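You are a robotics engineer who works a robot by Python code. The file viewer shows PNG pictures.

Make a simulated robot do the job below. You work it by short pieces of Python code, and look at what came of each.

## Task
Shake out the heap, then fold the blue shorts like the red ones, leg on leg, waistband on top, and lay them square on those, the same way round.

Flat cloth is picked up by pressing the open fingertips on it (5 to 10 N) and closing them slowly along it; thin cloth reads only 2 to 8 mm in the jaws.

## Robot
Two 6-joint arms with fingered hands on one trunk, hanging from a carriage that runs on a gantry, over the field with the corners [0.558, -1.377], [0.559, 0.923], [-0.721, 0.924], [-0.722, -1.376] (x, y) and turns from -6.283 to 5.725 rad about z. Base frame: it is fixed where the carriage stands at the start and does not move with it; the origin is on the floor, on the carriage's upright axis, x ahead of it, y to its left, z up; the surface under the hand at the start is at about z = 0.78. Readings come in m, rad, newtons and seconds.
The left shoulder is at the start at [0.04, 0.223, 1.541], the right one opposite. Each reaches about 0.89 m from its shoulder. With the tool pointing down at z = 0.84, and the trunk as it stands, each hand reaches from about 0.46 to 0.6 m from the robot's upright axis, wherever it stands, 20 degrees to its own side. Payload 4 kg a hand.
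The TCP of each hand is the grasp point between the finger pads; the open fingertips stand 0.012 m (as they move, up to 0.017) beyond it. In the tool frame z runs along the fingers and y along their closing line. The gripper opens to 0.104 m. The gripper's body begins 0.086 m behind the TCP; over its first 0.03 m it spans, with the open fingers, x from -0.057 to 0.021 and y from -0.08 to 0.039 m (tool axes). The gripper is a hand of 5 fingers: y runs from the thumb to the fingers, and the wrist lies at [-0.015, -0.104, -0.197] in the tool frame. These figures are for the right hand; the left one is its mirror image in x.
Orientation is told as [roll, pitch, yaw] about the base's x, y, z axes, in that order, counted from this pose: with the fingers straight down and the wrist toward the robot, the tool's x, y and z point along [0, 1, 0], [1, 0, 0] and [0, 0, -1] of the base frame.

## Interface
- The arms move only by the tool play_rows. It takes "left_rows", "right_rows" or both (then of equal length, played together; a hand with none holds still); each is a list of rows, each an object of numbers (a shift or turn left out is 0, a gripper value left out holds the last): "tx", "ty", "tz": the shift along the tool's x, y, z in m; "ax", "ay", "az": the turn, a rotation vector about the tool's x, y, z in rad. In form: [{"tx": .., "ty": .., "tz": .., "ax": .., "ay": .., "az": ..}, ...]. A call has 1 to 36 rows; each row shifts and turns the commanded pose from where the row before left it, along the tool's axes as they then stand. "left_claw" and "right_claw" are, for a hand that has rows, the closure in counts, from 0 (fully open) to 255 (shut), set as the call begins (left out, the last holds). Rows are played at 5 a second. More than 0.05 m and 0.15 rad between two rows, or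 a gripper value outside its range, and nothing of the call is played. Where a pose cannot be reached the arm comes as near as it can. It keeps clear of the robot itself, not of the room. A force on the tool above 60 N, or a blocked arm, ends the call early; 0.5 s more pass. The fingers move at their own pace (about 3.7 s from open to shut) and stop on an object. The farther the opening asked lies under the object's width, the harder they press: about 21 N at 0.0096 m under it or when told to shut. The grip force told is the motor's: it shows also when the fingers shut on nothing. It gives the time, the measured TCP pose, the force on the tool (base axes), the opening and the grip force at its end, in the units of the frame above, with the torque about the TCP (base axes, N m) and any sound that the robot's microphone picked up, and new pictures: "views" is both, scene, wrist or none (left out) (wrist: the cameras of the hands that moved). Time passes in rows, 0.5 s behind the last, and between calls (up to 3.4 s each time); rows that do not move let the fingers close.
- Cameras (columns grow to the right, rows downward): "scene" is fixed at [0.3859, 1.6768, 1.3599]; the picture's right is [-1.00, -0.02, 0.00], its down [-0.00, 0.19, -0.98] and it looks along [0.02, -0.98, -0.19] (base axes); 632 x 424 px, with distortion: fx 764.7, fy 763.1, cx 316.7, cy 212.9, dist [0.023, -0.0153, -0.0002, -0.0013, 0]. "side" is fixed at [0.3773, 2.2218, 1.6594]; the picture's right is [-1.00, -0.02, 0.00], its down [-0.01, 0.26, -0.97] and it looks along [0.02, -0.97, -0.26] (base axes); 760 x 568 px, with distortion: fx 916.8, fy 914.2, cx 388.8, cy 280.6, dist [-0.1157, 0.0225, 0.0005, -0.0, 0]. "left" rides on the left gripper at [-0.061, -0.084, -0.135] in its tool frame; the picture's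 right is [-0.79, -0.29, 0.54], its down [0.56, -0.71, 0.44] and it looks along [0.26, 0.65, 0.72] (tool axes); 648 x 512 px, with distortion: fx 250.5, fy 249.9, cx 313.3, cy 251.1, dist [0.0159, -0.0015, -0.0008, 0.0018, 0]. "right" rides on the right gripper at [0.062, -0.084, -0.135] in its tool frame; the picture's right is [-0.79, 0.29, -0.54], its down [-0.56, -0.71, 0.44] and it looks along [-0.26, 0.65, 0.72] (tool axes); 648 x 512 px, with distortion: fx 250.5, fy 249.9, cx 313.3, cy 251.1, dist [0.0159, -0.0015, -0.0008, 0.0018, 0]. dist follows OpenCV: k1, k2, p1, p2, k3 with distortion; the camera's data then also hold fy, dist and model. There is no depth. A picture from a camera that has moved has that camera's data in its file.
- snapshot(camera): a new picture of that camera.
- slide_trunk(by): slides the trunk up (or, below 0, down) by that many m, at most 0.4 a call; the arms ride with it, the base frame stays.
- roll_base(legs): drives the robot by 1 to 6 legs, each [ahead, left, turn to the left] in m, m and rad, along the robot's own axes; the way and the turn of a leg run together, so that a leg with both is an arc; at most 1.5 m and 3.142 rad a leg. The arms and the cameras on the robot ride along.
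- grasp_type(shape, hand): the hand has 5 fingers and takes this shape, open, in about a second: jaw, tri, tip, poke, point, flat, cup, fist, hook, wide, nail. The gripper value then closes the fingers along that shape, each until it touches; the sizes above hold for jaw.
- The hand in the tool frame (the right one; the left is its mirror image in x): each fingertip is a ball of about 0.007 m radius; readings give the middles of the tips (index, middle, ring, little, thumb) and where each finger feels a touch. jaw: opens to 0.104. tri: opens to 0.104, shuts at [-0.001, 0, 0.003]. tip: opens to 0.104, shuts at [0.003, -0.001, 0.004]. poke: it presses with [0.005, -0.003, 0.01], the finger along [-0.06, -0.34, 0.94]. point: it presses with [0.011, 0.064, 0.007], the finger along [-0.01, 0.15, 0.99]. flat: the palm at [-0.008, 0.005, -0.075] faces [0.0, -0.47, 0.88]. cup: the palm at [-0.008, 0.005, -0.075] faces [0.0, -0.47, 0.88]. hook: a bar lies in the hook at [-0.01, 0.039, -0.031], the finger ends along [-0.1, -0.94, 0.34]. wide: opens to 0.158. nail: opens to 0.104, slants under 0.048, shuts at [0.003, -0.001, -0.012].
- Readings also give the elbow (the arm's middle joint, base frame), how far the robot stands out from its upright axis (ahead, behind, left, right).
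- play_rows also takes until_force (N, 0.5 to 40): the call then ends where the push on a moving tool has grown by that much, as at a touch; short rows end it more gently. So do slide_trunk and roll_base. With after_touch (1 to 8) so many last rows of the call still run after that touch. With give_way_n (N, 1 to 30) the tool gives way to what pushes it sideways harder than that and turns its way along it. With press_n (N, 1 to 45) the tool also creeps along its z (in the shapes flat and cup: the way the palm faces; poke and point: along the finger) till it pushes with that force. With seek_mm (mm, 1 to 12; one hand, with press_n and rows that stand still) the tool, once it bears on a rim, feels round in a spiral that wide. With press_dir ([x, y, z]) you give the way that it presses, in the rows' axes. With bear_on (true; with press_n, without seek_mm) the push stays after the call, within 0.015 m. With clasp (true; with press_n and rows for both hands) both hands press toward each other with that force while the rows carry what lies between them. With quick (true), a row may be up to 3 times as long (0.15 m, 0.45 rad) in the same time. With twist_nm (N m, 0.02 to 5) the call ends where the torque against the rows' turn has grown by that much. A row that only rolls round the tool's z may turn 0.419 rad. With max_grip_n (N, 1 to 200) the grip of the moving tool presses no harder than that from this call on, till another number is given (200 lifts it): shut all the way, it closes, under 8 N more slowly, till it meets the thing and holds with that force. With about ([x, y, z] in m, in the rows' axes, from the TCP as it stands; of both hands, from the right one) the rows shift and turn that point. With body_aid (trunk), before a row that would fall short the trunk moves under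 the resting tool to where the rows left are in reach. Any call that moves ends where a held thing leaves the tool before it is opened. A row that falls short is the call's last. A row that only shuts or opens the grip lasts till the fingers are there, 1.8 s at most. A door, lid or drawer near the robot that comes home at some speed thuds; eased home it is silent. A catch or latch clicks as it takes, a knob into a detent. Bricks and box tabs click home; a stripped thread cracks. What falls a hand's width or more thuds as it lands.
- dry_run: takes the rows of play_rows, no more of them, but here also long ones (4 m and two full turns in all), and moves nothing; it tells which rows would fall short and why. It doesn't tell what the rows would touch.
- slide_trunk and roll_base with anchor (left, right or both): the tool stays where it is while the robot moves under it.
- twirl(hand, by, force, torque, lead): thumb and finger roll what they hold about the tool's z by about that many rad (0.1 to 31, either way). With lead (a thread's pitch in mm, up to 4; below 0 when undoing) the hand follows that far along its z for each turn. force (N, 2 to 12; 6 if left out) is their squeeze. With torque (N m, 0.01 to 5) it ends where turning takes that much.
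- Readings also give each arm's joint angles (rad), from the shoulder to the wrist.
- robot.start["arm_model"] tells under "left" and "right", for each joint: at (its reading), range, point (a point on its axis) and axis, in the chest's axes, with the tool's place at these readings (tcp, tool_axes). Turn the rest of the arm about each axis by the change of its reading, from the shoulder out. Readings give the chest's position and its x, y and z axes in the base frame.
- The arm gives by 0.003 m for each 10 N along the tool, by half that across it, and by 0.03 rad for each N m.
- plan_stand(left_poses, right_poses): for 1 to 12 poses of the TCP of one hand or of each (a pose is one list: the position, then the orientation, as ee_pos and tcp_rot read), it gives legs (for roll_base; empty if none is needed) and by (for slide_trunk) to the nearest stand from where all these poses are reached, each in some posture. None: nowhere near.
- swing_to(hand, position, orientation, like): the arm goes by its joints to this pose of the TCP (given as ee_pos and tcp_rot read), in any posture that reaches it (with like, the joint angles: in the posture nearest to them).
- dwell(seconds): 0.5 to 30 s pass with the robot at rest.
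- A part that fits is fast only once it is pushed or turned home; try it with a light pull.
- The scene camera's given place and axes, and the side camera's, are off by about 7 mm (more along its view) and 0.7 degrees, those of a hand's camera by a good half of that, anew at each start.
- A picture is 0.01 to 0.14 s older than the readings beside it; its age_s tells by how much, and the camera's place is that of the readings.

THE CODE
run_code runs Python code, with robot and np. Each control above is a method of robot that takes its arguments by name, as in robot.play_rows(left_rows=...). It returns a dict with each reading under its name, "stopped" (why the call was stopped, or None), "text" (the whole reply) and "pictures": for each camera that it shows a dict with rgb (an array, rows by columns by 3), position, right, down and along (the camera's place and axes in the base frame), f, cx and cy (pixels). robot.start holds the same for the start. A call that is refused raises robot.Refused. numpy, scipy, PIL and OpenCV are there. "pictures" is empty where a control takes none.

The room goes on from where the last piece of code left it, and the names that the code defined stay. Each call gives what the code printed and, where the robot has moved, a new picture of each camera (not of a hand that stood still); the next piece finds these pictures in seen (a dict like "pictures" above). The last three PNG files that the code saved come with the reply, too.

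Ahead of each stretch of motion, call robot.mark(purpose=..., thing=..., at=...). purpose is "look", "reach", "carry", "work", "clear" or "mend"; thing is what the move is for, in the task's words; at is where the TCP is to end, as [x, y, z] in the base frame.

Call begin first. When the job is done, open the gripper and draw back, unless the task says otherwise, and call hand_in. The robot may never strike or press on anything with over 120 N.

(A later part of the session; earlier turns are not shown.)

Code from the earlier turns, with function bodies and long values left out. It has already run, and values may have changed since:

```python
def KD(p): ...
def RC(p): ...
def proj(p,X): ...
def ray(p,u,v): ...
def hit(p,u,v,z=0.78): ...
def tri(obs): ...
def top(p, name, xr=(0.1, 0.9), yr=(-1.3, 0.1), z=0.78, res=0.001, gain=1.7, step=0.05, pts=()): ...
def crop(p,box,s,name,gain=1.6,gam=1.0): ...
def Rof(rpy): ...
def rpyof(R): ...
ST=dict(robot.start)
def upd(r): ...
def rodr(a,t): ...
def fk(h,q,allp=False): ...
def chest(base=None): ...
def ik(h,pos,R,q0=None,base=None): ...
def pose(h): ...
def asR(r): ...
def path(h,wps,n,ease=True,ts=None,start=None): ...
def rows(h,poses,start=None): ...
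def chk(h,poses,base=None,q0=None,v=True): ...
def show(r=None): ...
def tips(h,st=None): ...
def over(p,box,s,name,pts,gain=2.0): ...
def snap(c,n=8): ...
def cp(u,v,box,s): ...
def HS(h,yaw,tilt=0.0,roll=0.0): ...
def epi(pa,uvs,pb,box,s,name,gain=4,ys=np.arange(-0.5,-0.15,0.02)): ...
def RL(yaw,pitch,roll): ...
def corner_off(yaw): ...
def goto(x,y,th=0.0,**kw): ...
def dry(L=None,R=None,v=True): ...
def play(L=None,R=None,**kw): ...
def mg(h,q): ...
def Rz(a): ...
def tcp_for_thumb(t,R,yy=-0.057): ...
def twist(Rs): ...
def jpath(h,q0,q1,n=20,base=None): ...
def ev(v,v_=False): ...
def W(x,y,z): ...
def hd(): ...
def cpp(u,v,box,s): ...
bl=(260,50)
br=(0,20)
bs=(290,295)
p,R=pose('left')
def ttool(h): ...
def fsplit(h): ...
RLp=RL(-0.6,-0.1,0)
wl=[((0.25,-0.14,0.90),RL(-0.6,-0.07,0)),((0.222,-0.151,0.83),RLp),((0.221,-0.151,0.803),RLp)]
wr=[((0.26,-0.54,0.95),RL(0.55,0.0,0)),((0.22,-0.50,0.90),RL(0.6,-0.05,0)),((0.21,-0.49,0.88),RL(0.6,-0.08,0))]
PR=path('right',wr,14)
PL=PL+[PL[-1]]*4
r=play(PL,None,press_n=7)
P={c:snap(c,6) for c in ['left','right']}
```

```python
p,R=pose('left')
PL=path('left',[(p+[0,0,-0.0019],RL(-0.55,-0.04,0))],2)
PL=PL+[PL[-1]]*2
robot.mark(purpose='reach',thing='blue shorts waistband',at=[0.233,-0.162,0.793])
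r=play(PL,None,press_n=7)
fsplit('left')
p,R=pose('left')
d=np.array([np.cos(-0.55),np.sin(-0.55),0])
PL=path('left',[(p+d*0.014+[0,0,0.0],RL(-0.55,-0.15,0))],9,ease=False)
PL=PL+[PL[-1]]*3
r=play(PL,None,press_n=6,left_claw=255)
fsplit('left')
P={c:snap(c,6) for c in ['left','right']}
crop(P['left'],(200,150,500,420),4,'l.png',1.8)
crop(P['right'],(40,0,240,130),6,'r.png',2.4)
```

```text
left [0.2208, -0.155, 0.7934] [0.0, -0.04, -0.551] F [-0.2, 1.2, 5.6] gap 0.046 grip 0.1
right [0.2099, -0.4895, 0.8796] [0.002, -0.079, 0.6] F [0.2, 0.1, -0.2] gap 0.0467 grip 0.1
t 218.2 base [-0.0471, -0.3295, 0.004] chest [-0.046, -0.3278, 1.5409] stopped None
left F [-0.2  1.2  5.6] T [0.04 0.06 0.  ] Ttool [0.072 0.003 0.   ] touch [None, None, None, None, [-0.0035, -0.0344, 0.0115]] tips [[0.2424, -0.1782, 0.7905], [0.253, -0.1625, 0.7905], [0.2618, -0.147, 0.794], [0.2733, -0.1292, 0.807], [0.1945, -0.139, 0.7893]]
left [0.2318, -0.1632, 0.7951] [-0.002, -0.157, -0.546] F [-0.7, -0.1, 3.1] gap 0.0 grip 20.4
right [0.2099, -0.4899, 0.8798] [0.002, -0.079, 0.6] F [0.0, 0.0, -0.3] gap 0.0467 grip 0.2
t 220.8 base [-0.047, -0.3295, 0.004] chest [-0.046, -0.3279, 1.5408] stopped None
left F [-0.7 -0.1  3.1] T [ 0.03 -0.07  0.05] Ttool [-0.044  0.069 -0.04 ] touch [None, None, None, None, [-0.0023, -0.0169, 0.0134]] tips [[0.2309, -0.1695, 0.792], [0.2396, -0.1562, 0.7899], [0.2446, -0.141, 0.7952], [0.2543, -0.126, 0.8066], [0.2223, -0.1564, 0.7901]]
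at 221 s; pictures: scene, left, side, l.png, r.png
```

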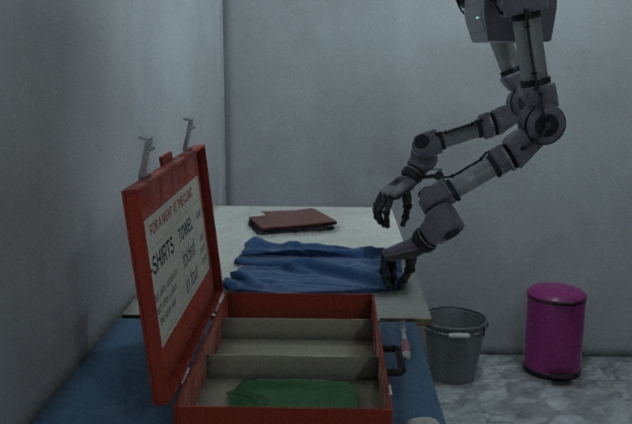

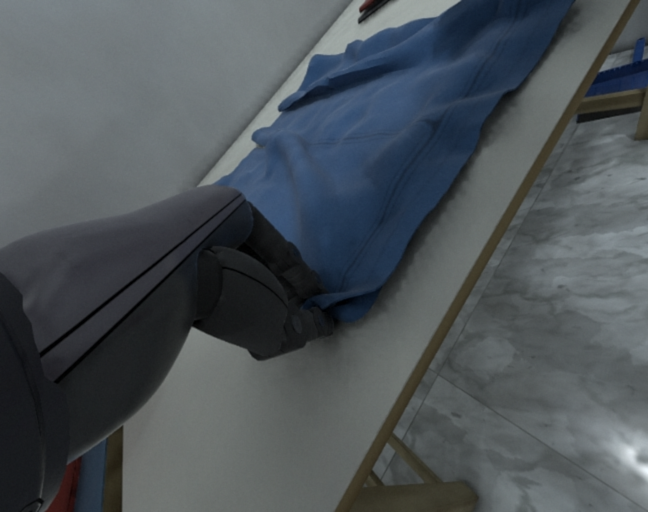

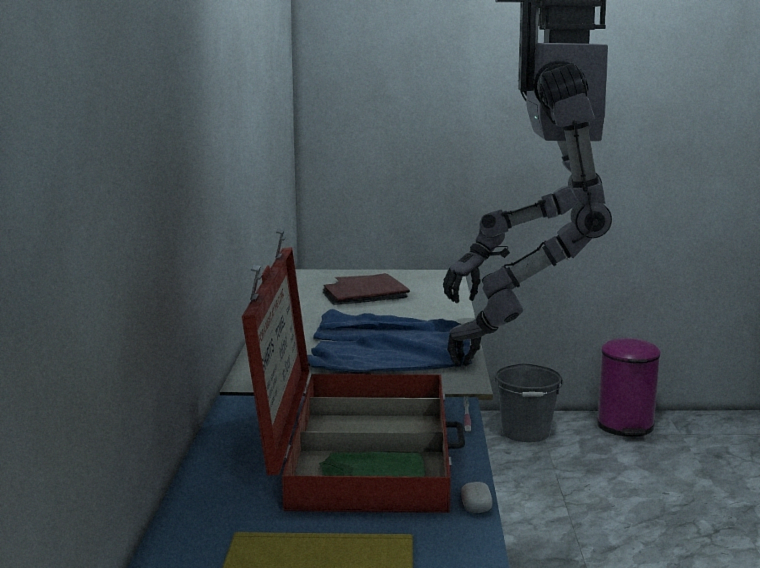

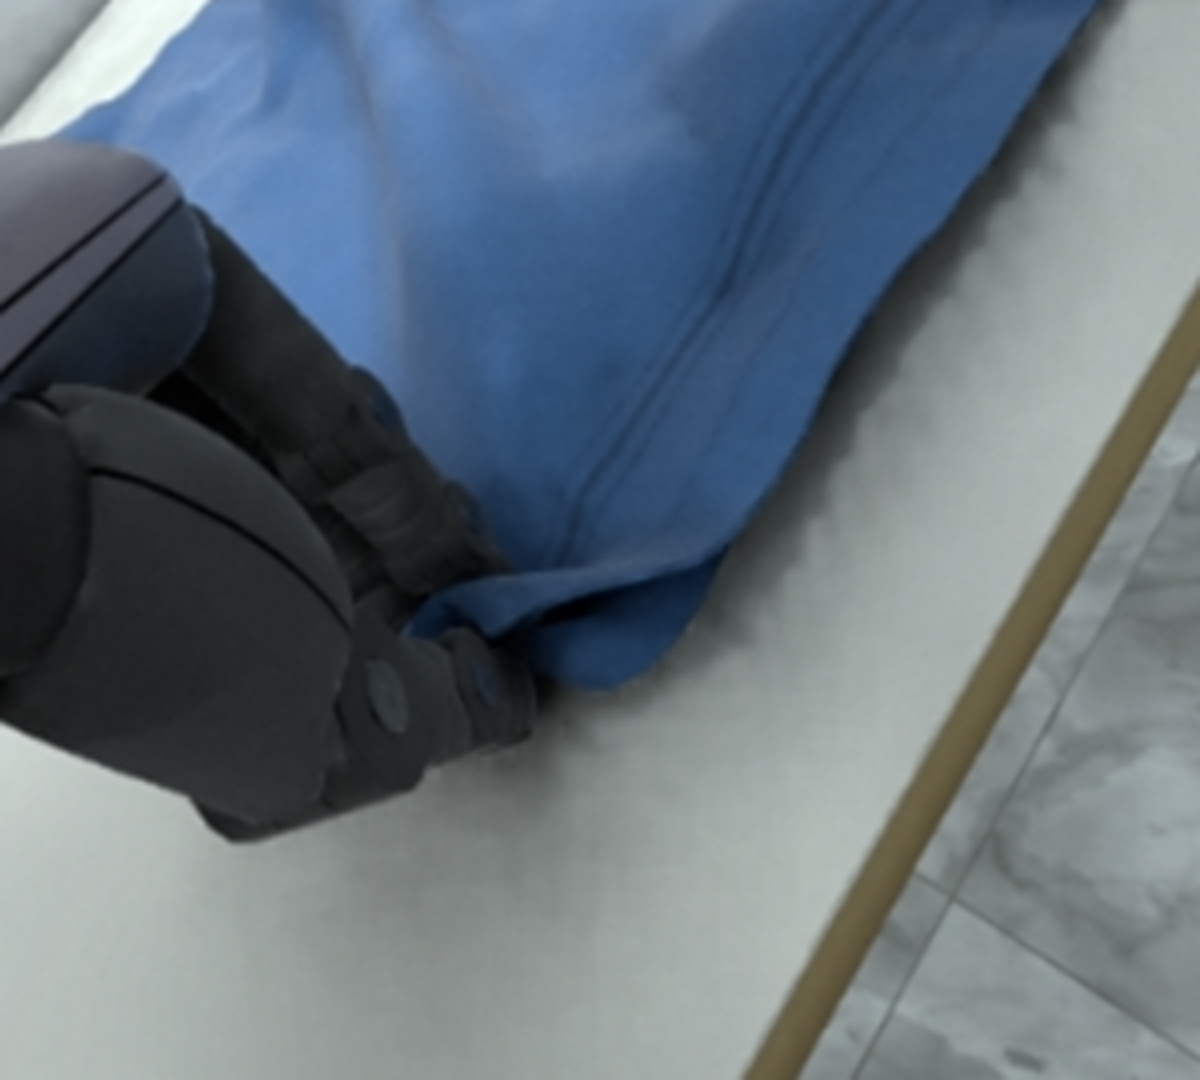

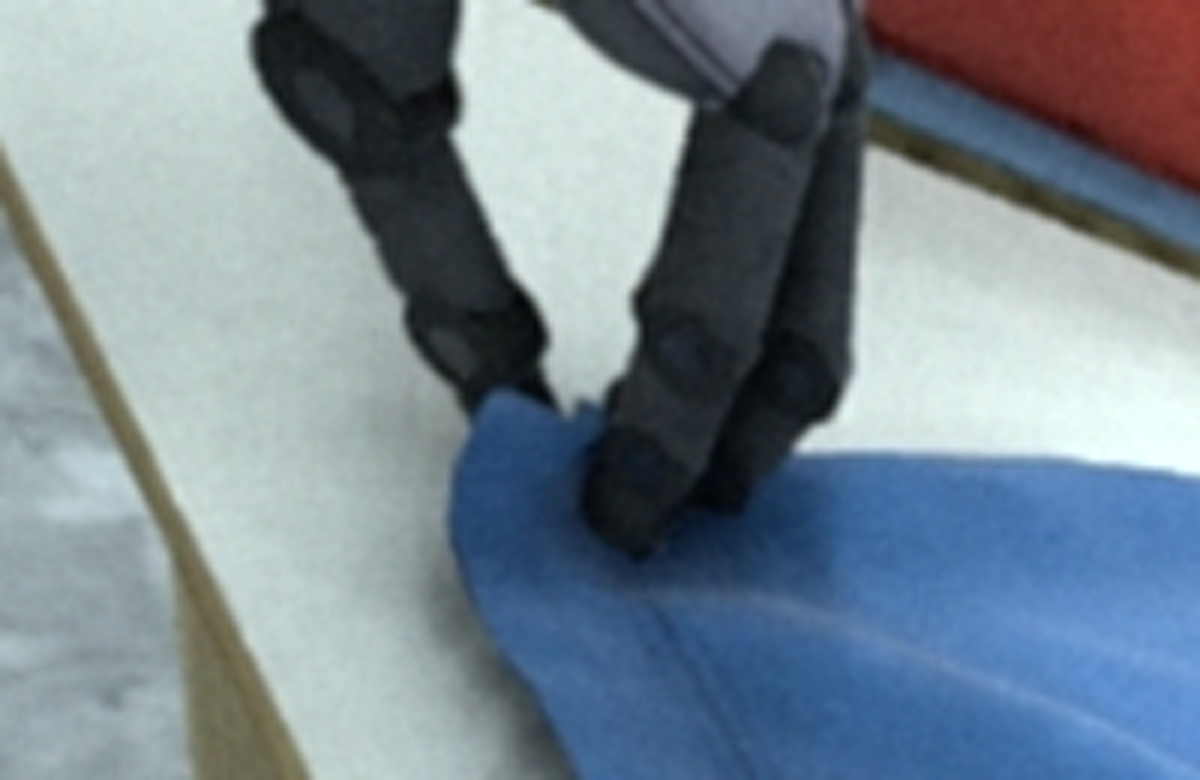

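```python
PL=path('left',[((0.245,-0.152,0.85),RL(-0.58,-0.2,0)),((0.29,-0.115,0.93),RL(-0.7,-0.3,0))],12)
chk('left',PL)
robot.mark(purpose='work',thing='blue shorts waistband',at=[0.29,-0.115,0.93])
r=play(PL,None)
P={c:snap(c,6) for c in ['left','right','side']}
crop(P['left'],(230,0,648,420),3,'l.png',1.6)
crop(P['right'],(40,0,440,400),3.2,'r.png',2.2)
crop(P['side'],(290,275,490,385),7,'b.png',1.8)
```

```text
left maxerr 0.0000 minmargin 0.38 maxdq 0.06 qend [-0.41  0.2   0.    1.8   1.01 -0.74 -1.1 ]
left [0.2904, -0.1151, 0.9291] [0.002, -0.298, -0.698] F [0.3, -0.3, -1.1] gap 0.0 grip 20.9
right [0.2098, -0.4901, 0.8797] [0.002, -0.079, 0.6] F [0.1, 0.0, -0.5] gap 0.0467 grip 0.0
t 224.0 base [-0.0471, -0.3295, 0.004] chest [-0.0461, -0.328, 1.5409] stopped None
at 224 s; pictures: scene, left, side, l.png, r.png, b.png
```

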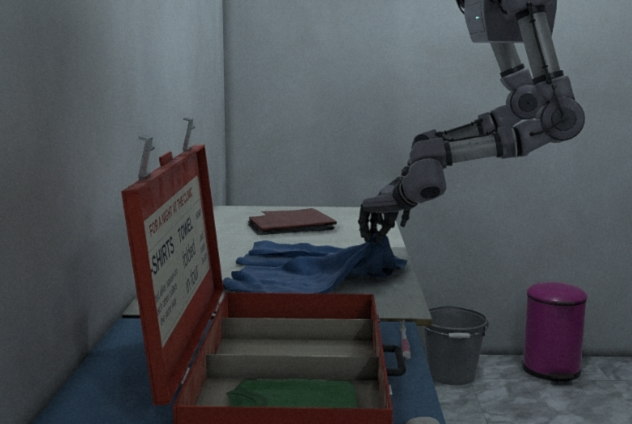

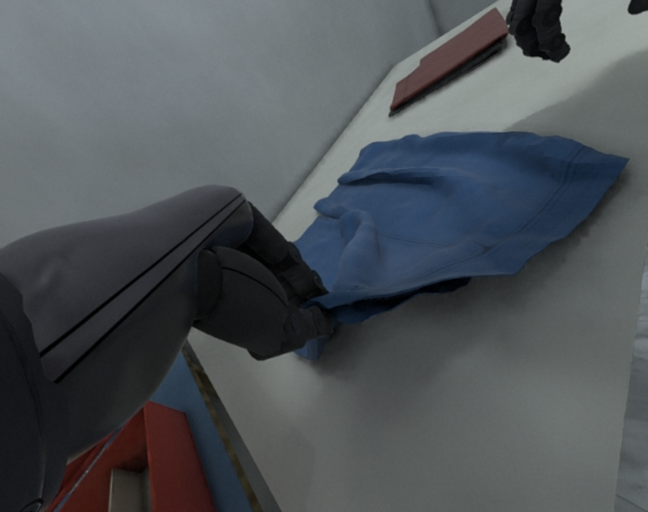

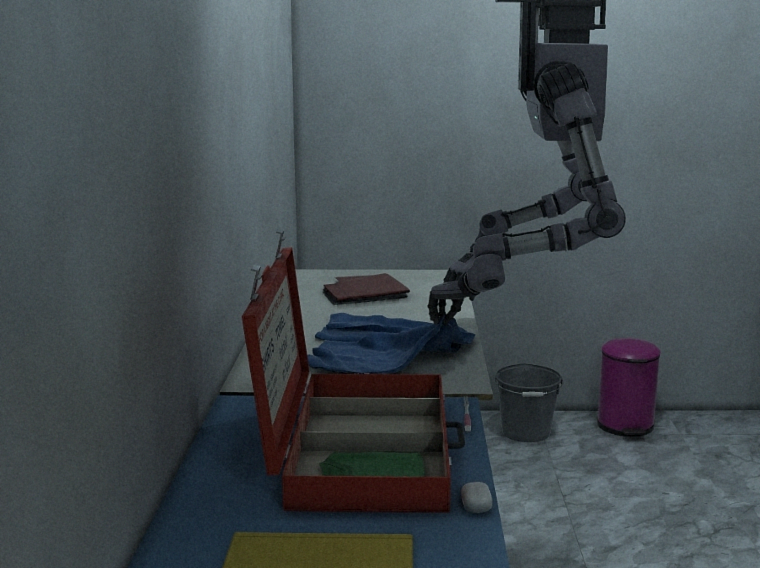

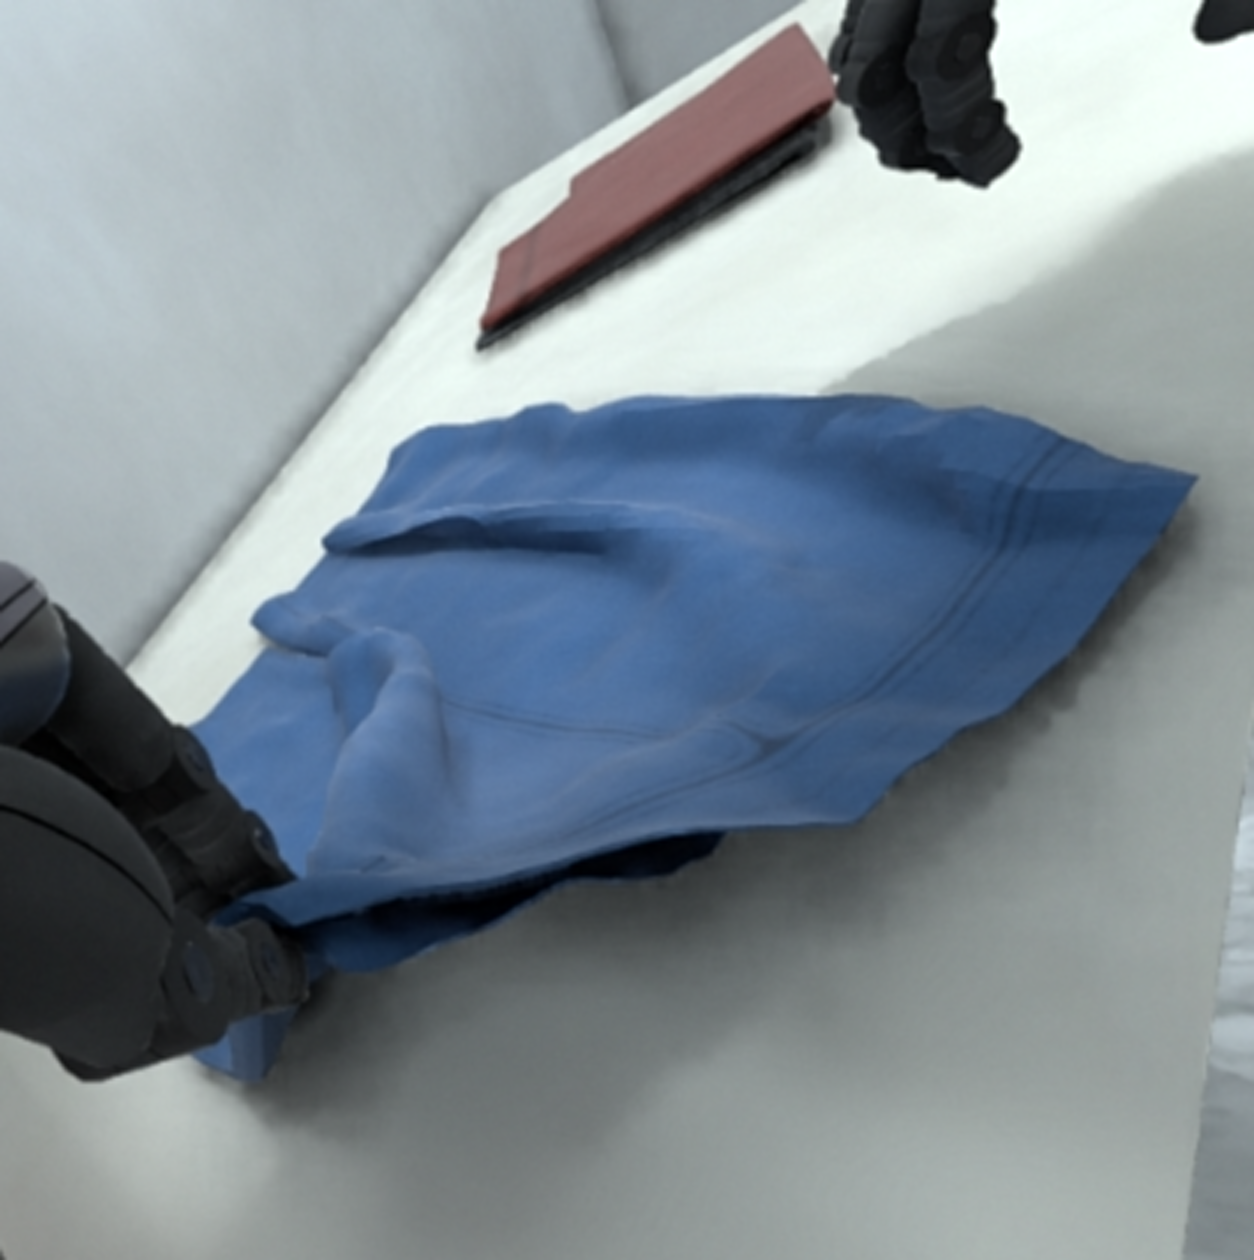

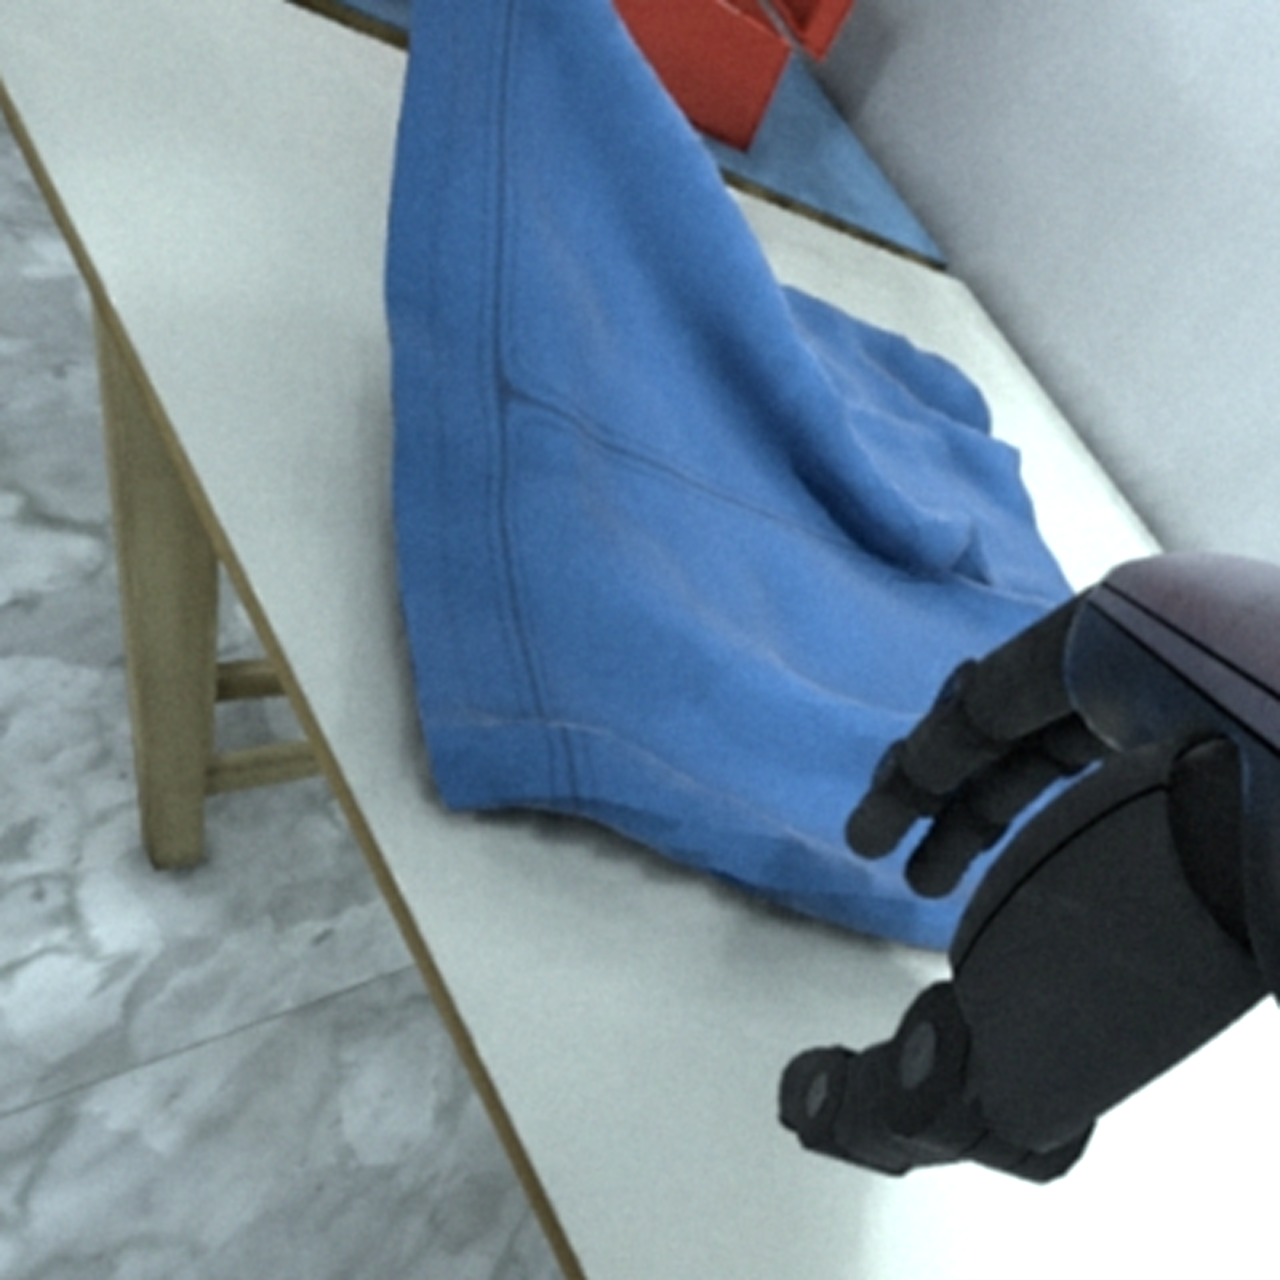

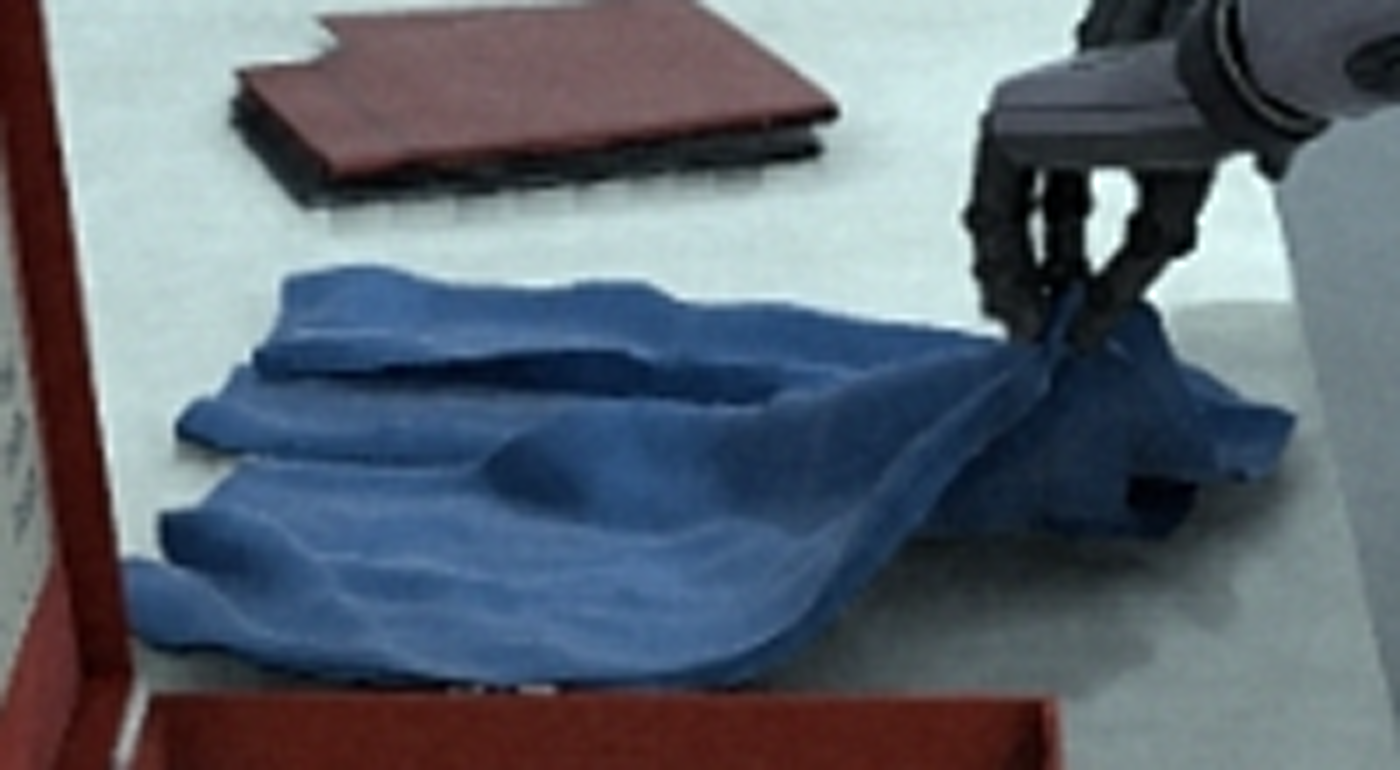

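```python
bl=(230,0);br=(40,0)
a=tri([(P['right'],*cpp(447,808,br,3.2)),(P['left'],*cpp(1196,477,bl,3))]);print('Rcorner',a)
b=tri([(P['right'],*cpp(503,392,br,3.2)),(P['left'],*cpp(768,745,bl,3))]);print('centre',b)
c=tri([(P['right'],*cpp(570,800,br,3.2)),(P['left'],*cpp(1062,440,bl,3))]);print('Rband',c)
print(np.linalg.norm(b[0]-c[0]))
print(hit(P['right'],*cpp(447,808,br,3.2),0.787),hit(P['right'],*cpp(570,800,br,3.2),0.79))
crop(P['right'],(130,170,330,310),7,'r.png',2.6)
crop(P['left'],(500,110,648,290),7,'l.png',1.9)
P['scene']=snap('scene',10)
crop(P['scene'],(330,225,420,295),12,'a.png',2.2)
```

```text
Rcorner (array([ 0.183, -0.391,  0.789]), [array([-1.9,  0.4]), array([-2.4, -0.2])])
centre (array([ 0.253, -0.253,  0.818]), [array([ 0.1, -0. ]), array([0.1, 0. ])])
Rband (array([ 0.211, -0.403,  0.803]), [array([-0.4,  0.1]), array([-0.5, -0.1])])
0.1568385297353208
[ 0.185 -0.39   0.787] [ 0.218 -0.398  0.79 ]
at 224 s; pictures: r.png, l.png, a.png
```

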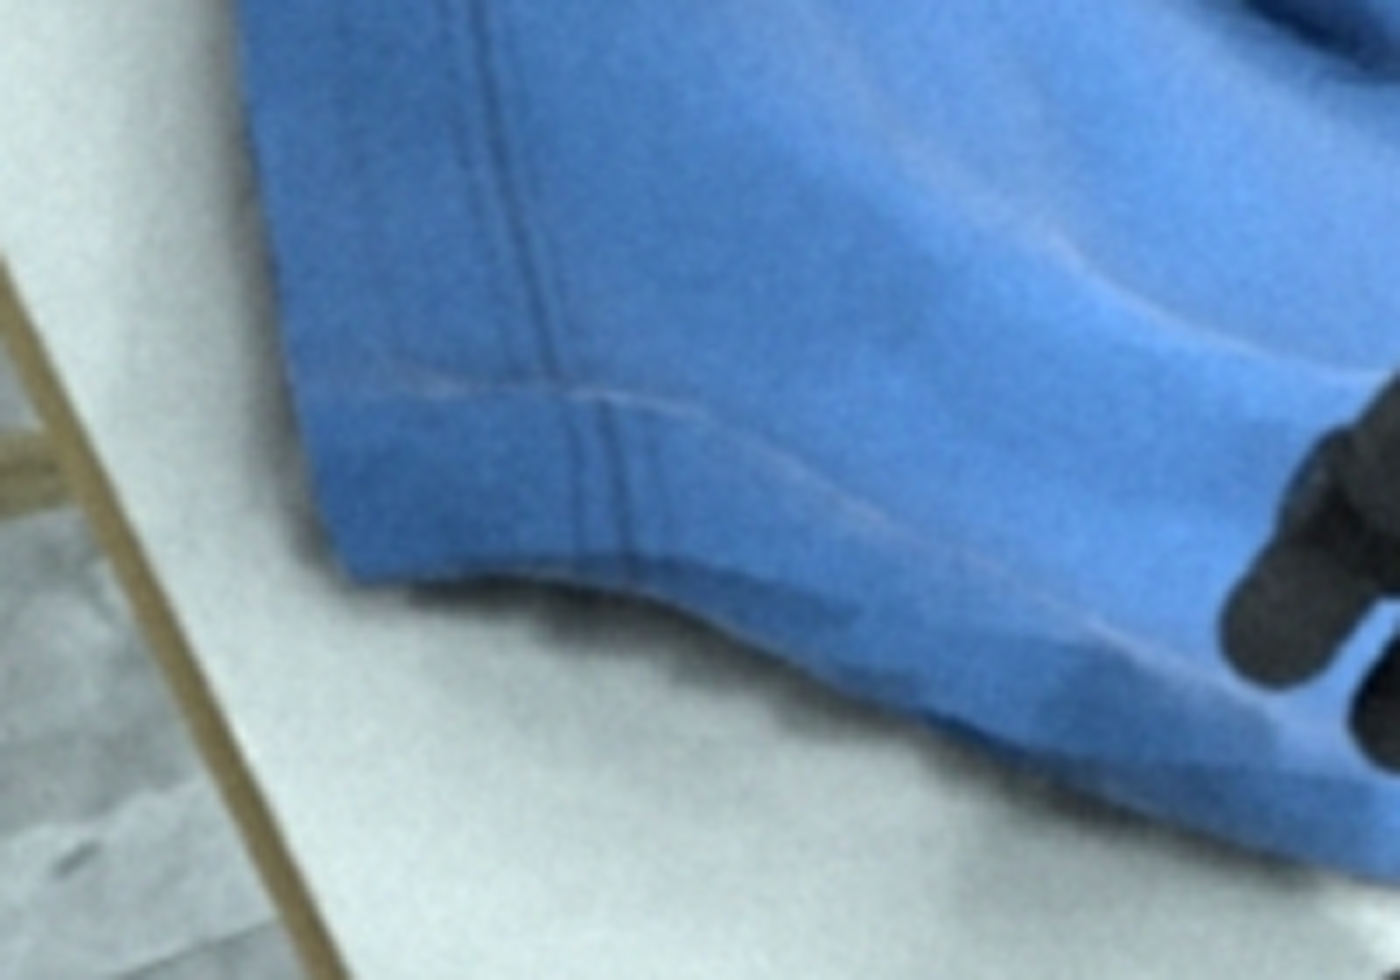

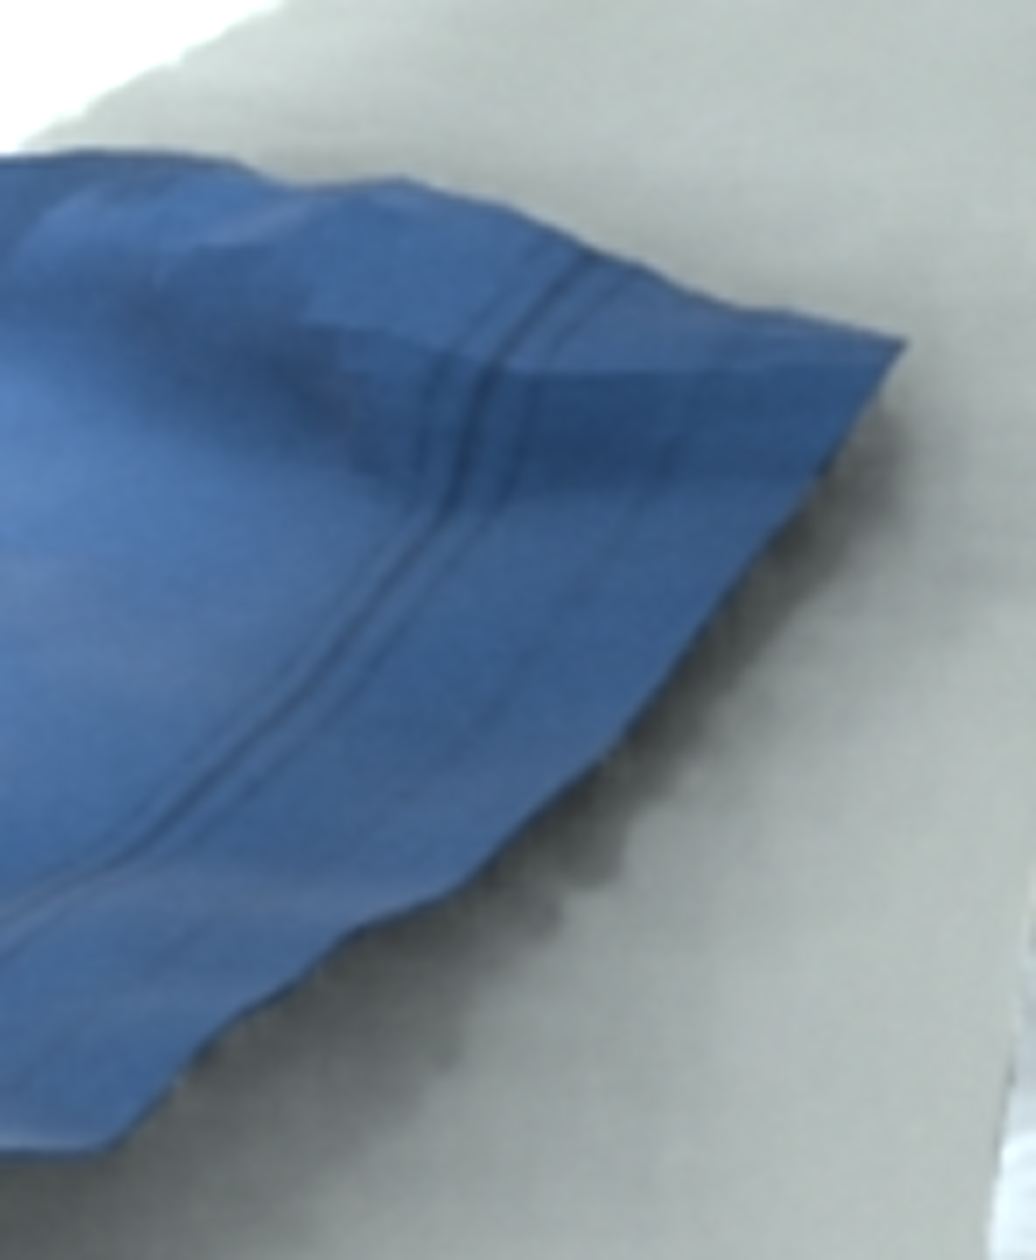

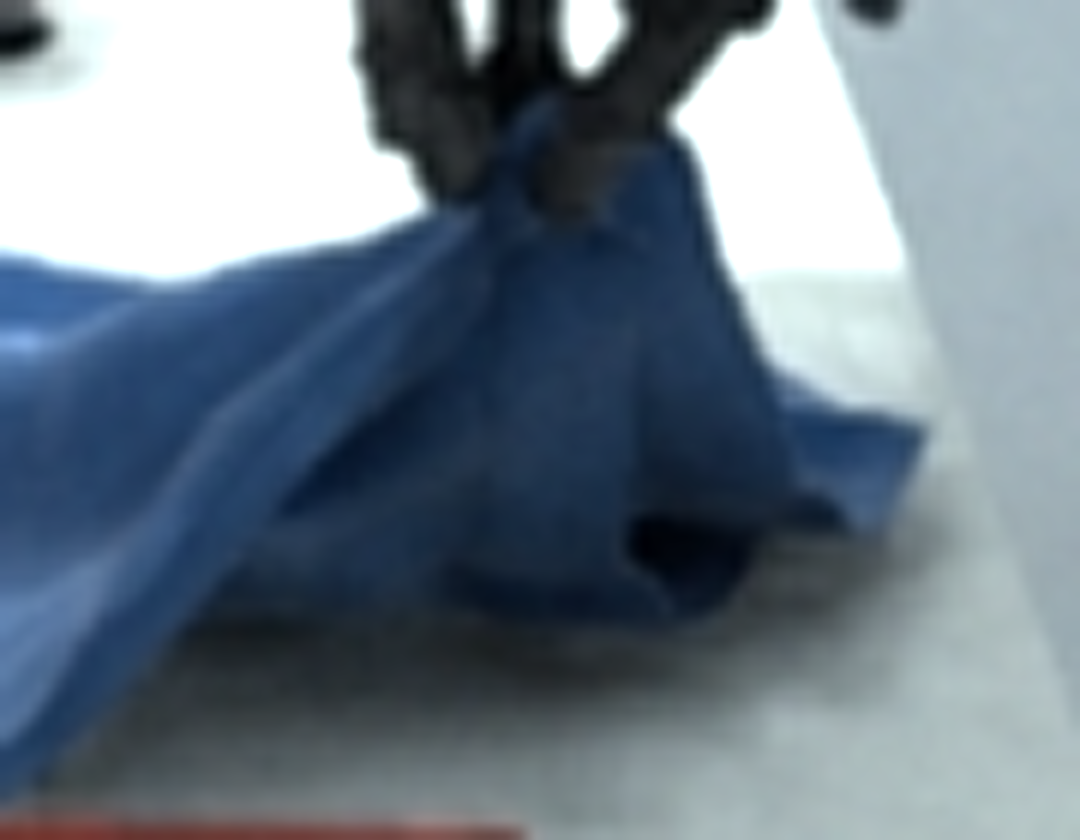

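```python
for yaw in (0.95,1.1,1.25,1.4):
    d=np.array([np.cos(yaw),np.sin(yaw),0])
    p0=np.array([0.188,-0.409,0.794])+0.031*d
    for b in ([-0.046,-0.328,0,1.541],[-0.08,-0.29,0,1.541]):
        q,e,m=ik('right',p0+0.014*d,RL(yaw,-0.15,0),base=b)
        q2,e2,m2=ik('right',p0,RL(yaw,-0.04,0),base=b)
        print(yaw,b,np.round(q,2),round(e,4),round(mg('right',q),2),round(mg('right',q2),2))
for uv in [(0,260),(200,680),(340,975)]:
    print(hit(P['right'],130+uv[0]/7,170+uv[1]/7,0.78))
for uv in [(240,0),(290,350),(350,582),(500,567),(640,592),(900,720),(1390,880)]:
    print(uv,hit(P['right'],130+uv[0]/7,170+uv[1]/7,0.79))
```

```text
0.95 [-0.046, -0.328, 0, 1.541] [-0.28 -0.21  0.    1.27  0.77 -0.71 -1.58] 0.0 -0.02 -0.06
0.95 [-0.08, -0.29, 0, 1.541] [-0.2  -0.13  0.    1.23  0.83 -0.74 -1.55] 0.0 0.06 0.03
1.1 [-0.046, -0.328, 0, 1.541] [-0.25 -0.2   0.    1.25  0.77 -0.82 -1.67] 0.0 -0.01 -0.04
1.1 [-0.08, -0.29, 0, 1.541] [-0.16 -0.12  0.    1.21  0.84 -0.85 -1.65] 0.0 0.07 0.04
1.25 [-0.046, -0.328, 0, 1.541] [-0.21 -0.19  0.    1.22  0.75 -0.92 -1.75] 0.0 -0.0 -0.04
1.25 [-0.08, -0.29, 0, 1.541] [-0.13 -0.11  0.    1.17  0.82 -0.96 -1.74] 0.0 0.08 0.05
1.4 [-0.046, -0.328, 0, 1.541] [-0.18 -0.19  0.    1.19  0.72 -1.03 -1.84] 0.0 0.0 -0.03
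1.4 [-0.08, -0.29, 0, 1.541] [-0.09 -0.11  0.    1.13  0.8  -1.06 -1.83] 0.0 0.08 0.05
[ 0.166 -0.331  0.78 ]
[ 0.166 -0.396  0.78 ]
[ 0.167 -0.437  0.78 ]
(240, 0) [ 0.207 -0.296  0.79 ]
(290, 350) [ 0.19  -0.356  0.79 ]
(350, 582) [ 0.184 -0.392  0.79 ]
(500, 567) [ 0.202 -0.395  0.79 ]
(640, 592) [ 0.219 -0.404  0.79 ]
(900, 720) [ 0.247 -0.435  0.79 ]
(1390, 880) [ 0.318 -0.492  0.79 ]
at 224 s; pictures: none, as the robot has not moved
```

```python
robot.mark(purpose='reach',thing='blue shorts waistband',at=[0.206,-0.384,0.795])
goto(-0.075,-0.28,0.0,anchor='left')
yaw=0.95;d=np.array([np.cos(yaw),np.sin(yaw),0])
p0=np.array([0.188,-0.411,0.803])+0.031*d
PR=path('right',[(p0+[0,-0.008,0.035],RL(0.88,-0.05,0)),(p0,RL(yaw,-0.04,0))],9)
chk('right',PR)
if dry(None,PR):
    r=play(None,PR)
    fsplit('right')
    P={c:snap(c,6) for c in ['left','right']}
    crop(P['right'],(150,150,450,420),4,'r.png',2.4)
    crop(P['left'],(500,80,648,260),7,'l.png',1.9)
```

```text
left [0.289, -0.1162, 0.9284] [0.002, -0.298, -0.705] F [0.4, 0.1, -1.0] gap 0.0 grip 21.0
right [0.1799, -0.4427, 0.8797] [0.002, -0.079, 0.6] F [0.0, -0.1, -0.2] gap 0.0467 grip 0.0
t 226.1 base [-0.0762, -0.2787, -0.0] chest [-0.076, -0.2806, 1.5409] stopped None
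right maxerr 0.0000 minmargin 0.25 maxdq 0.07 qend [-0.25 -0.14  0.    1.34  0.62 -0.8  -1.39]
DRY ok
left [0.2891, -0.116, 0.9285] [0.002, -0.298, -0.705] F [0.1, -0.3, -1.0] gap 0.0 grip 20.6
right [0.2064, -0.3853, 0.8032] [0.0, -0.042, 0.946] F [0.0, 0.2, -0.3] gap 0.0467 grip 0.2
t 228.3 base [-0.0762, -0.2786, -0.0] chest [-0.076, -0.2805, 1.5409] stopped None
right F [ 0.   0.2 -0.3] T [-0.01 -0.02 -0.02] Ttool [-0.004 -0.023  0.019] touch [None, None, None, None, [0.0044, -0.0326, 0.0122]] tips [[0.2177, -0.3556, 0.8004], [0.2327, -0.3657, 0.8004], [0.248, -0.377, 0.8047], [0.2652, -0.3899, 0.8162], [0.1888, -0.411, 0.7994]]
at 228 s; pictures: scene, right, side, r.png, l.png
```

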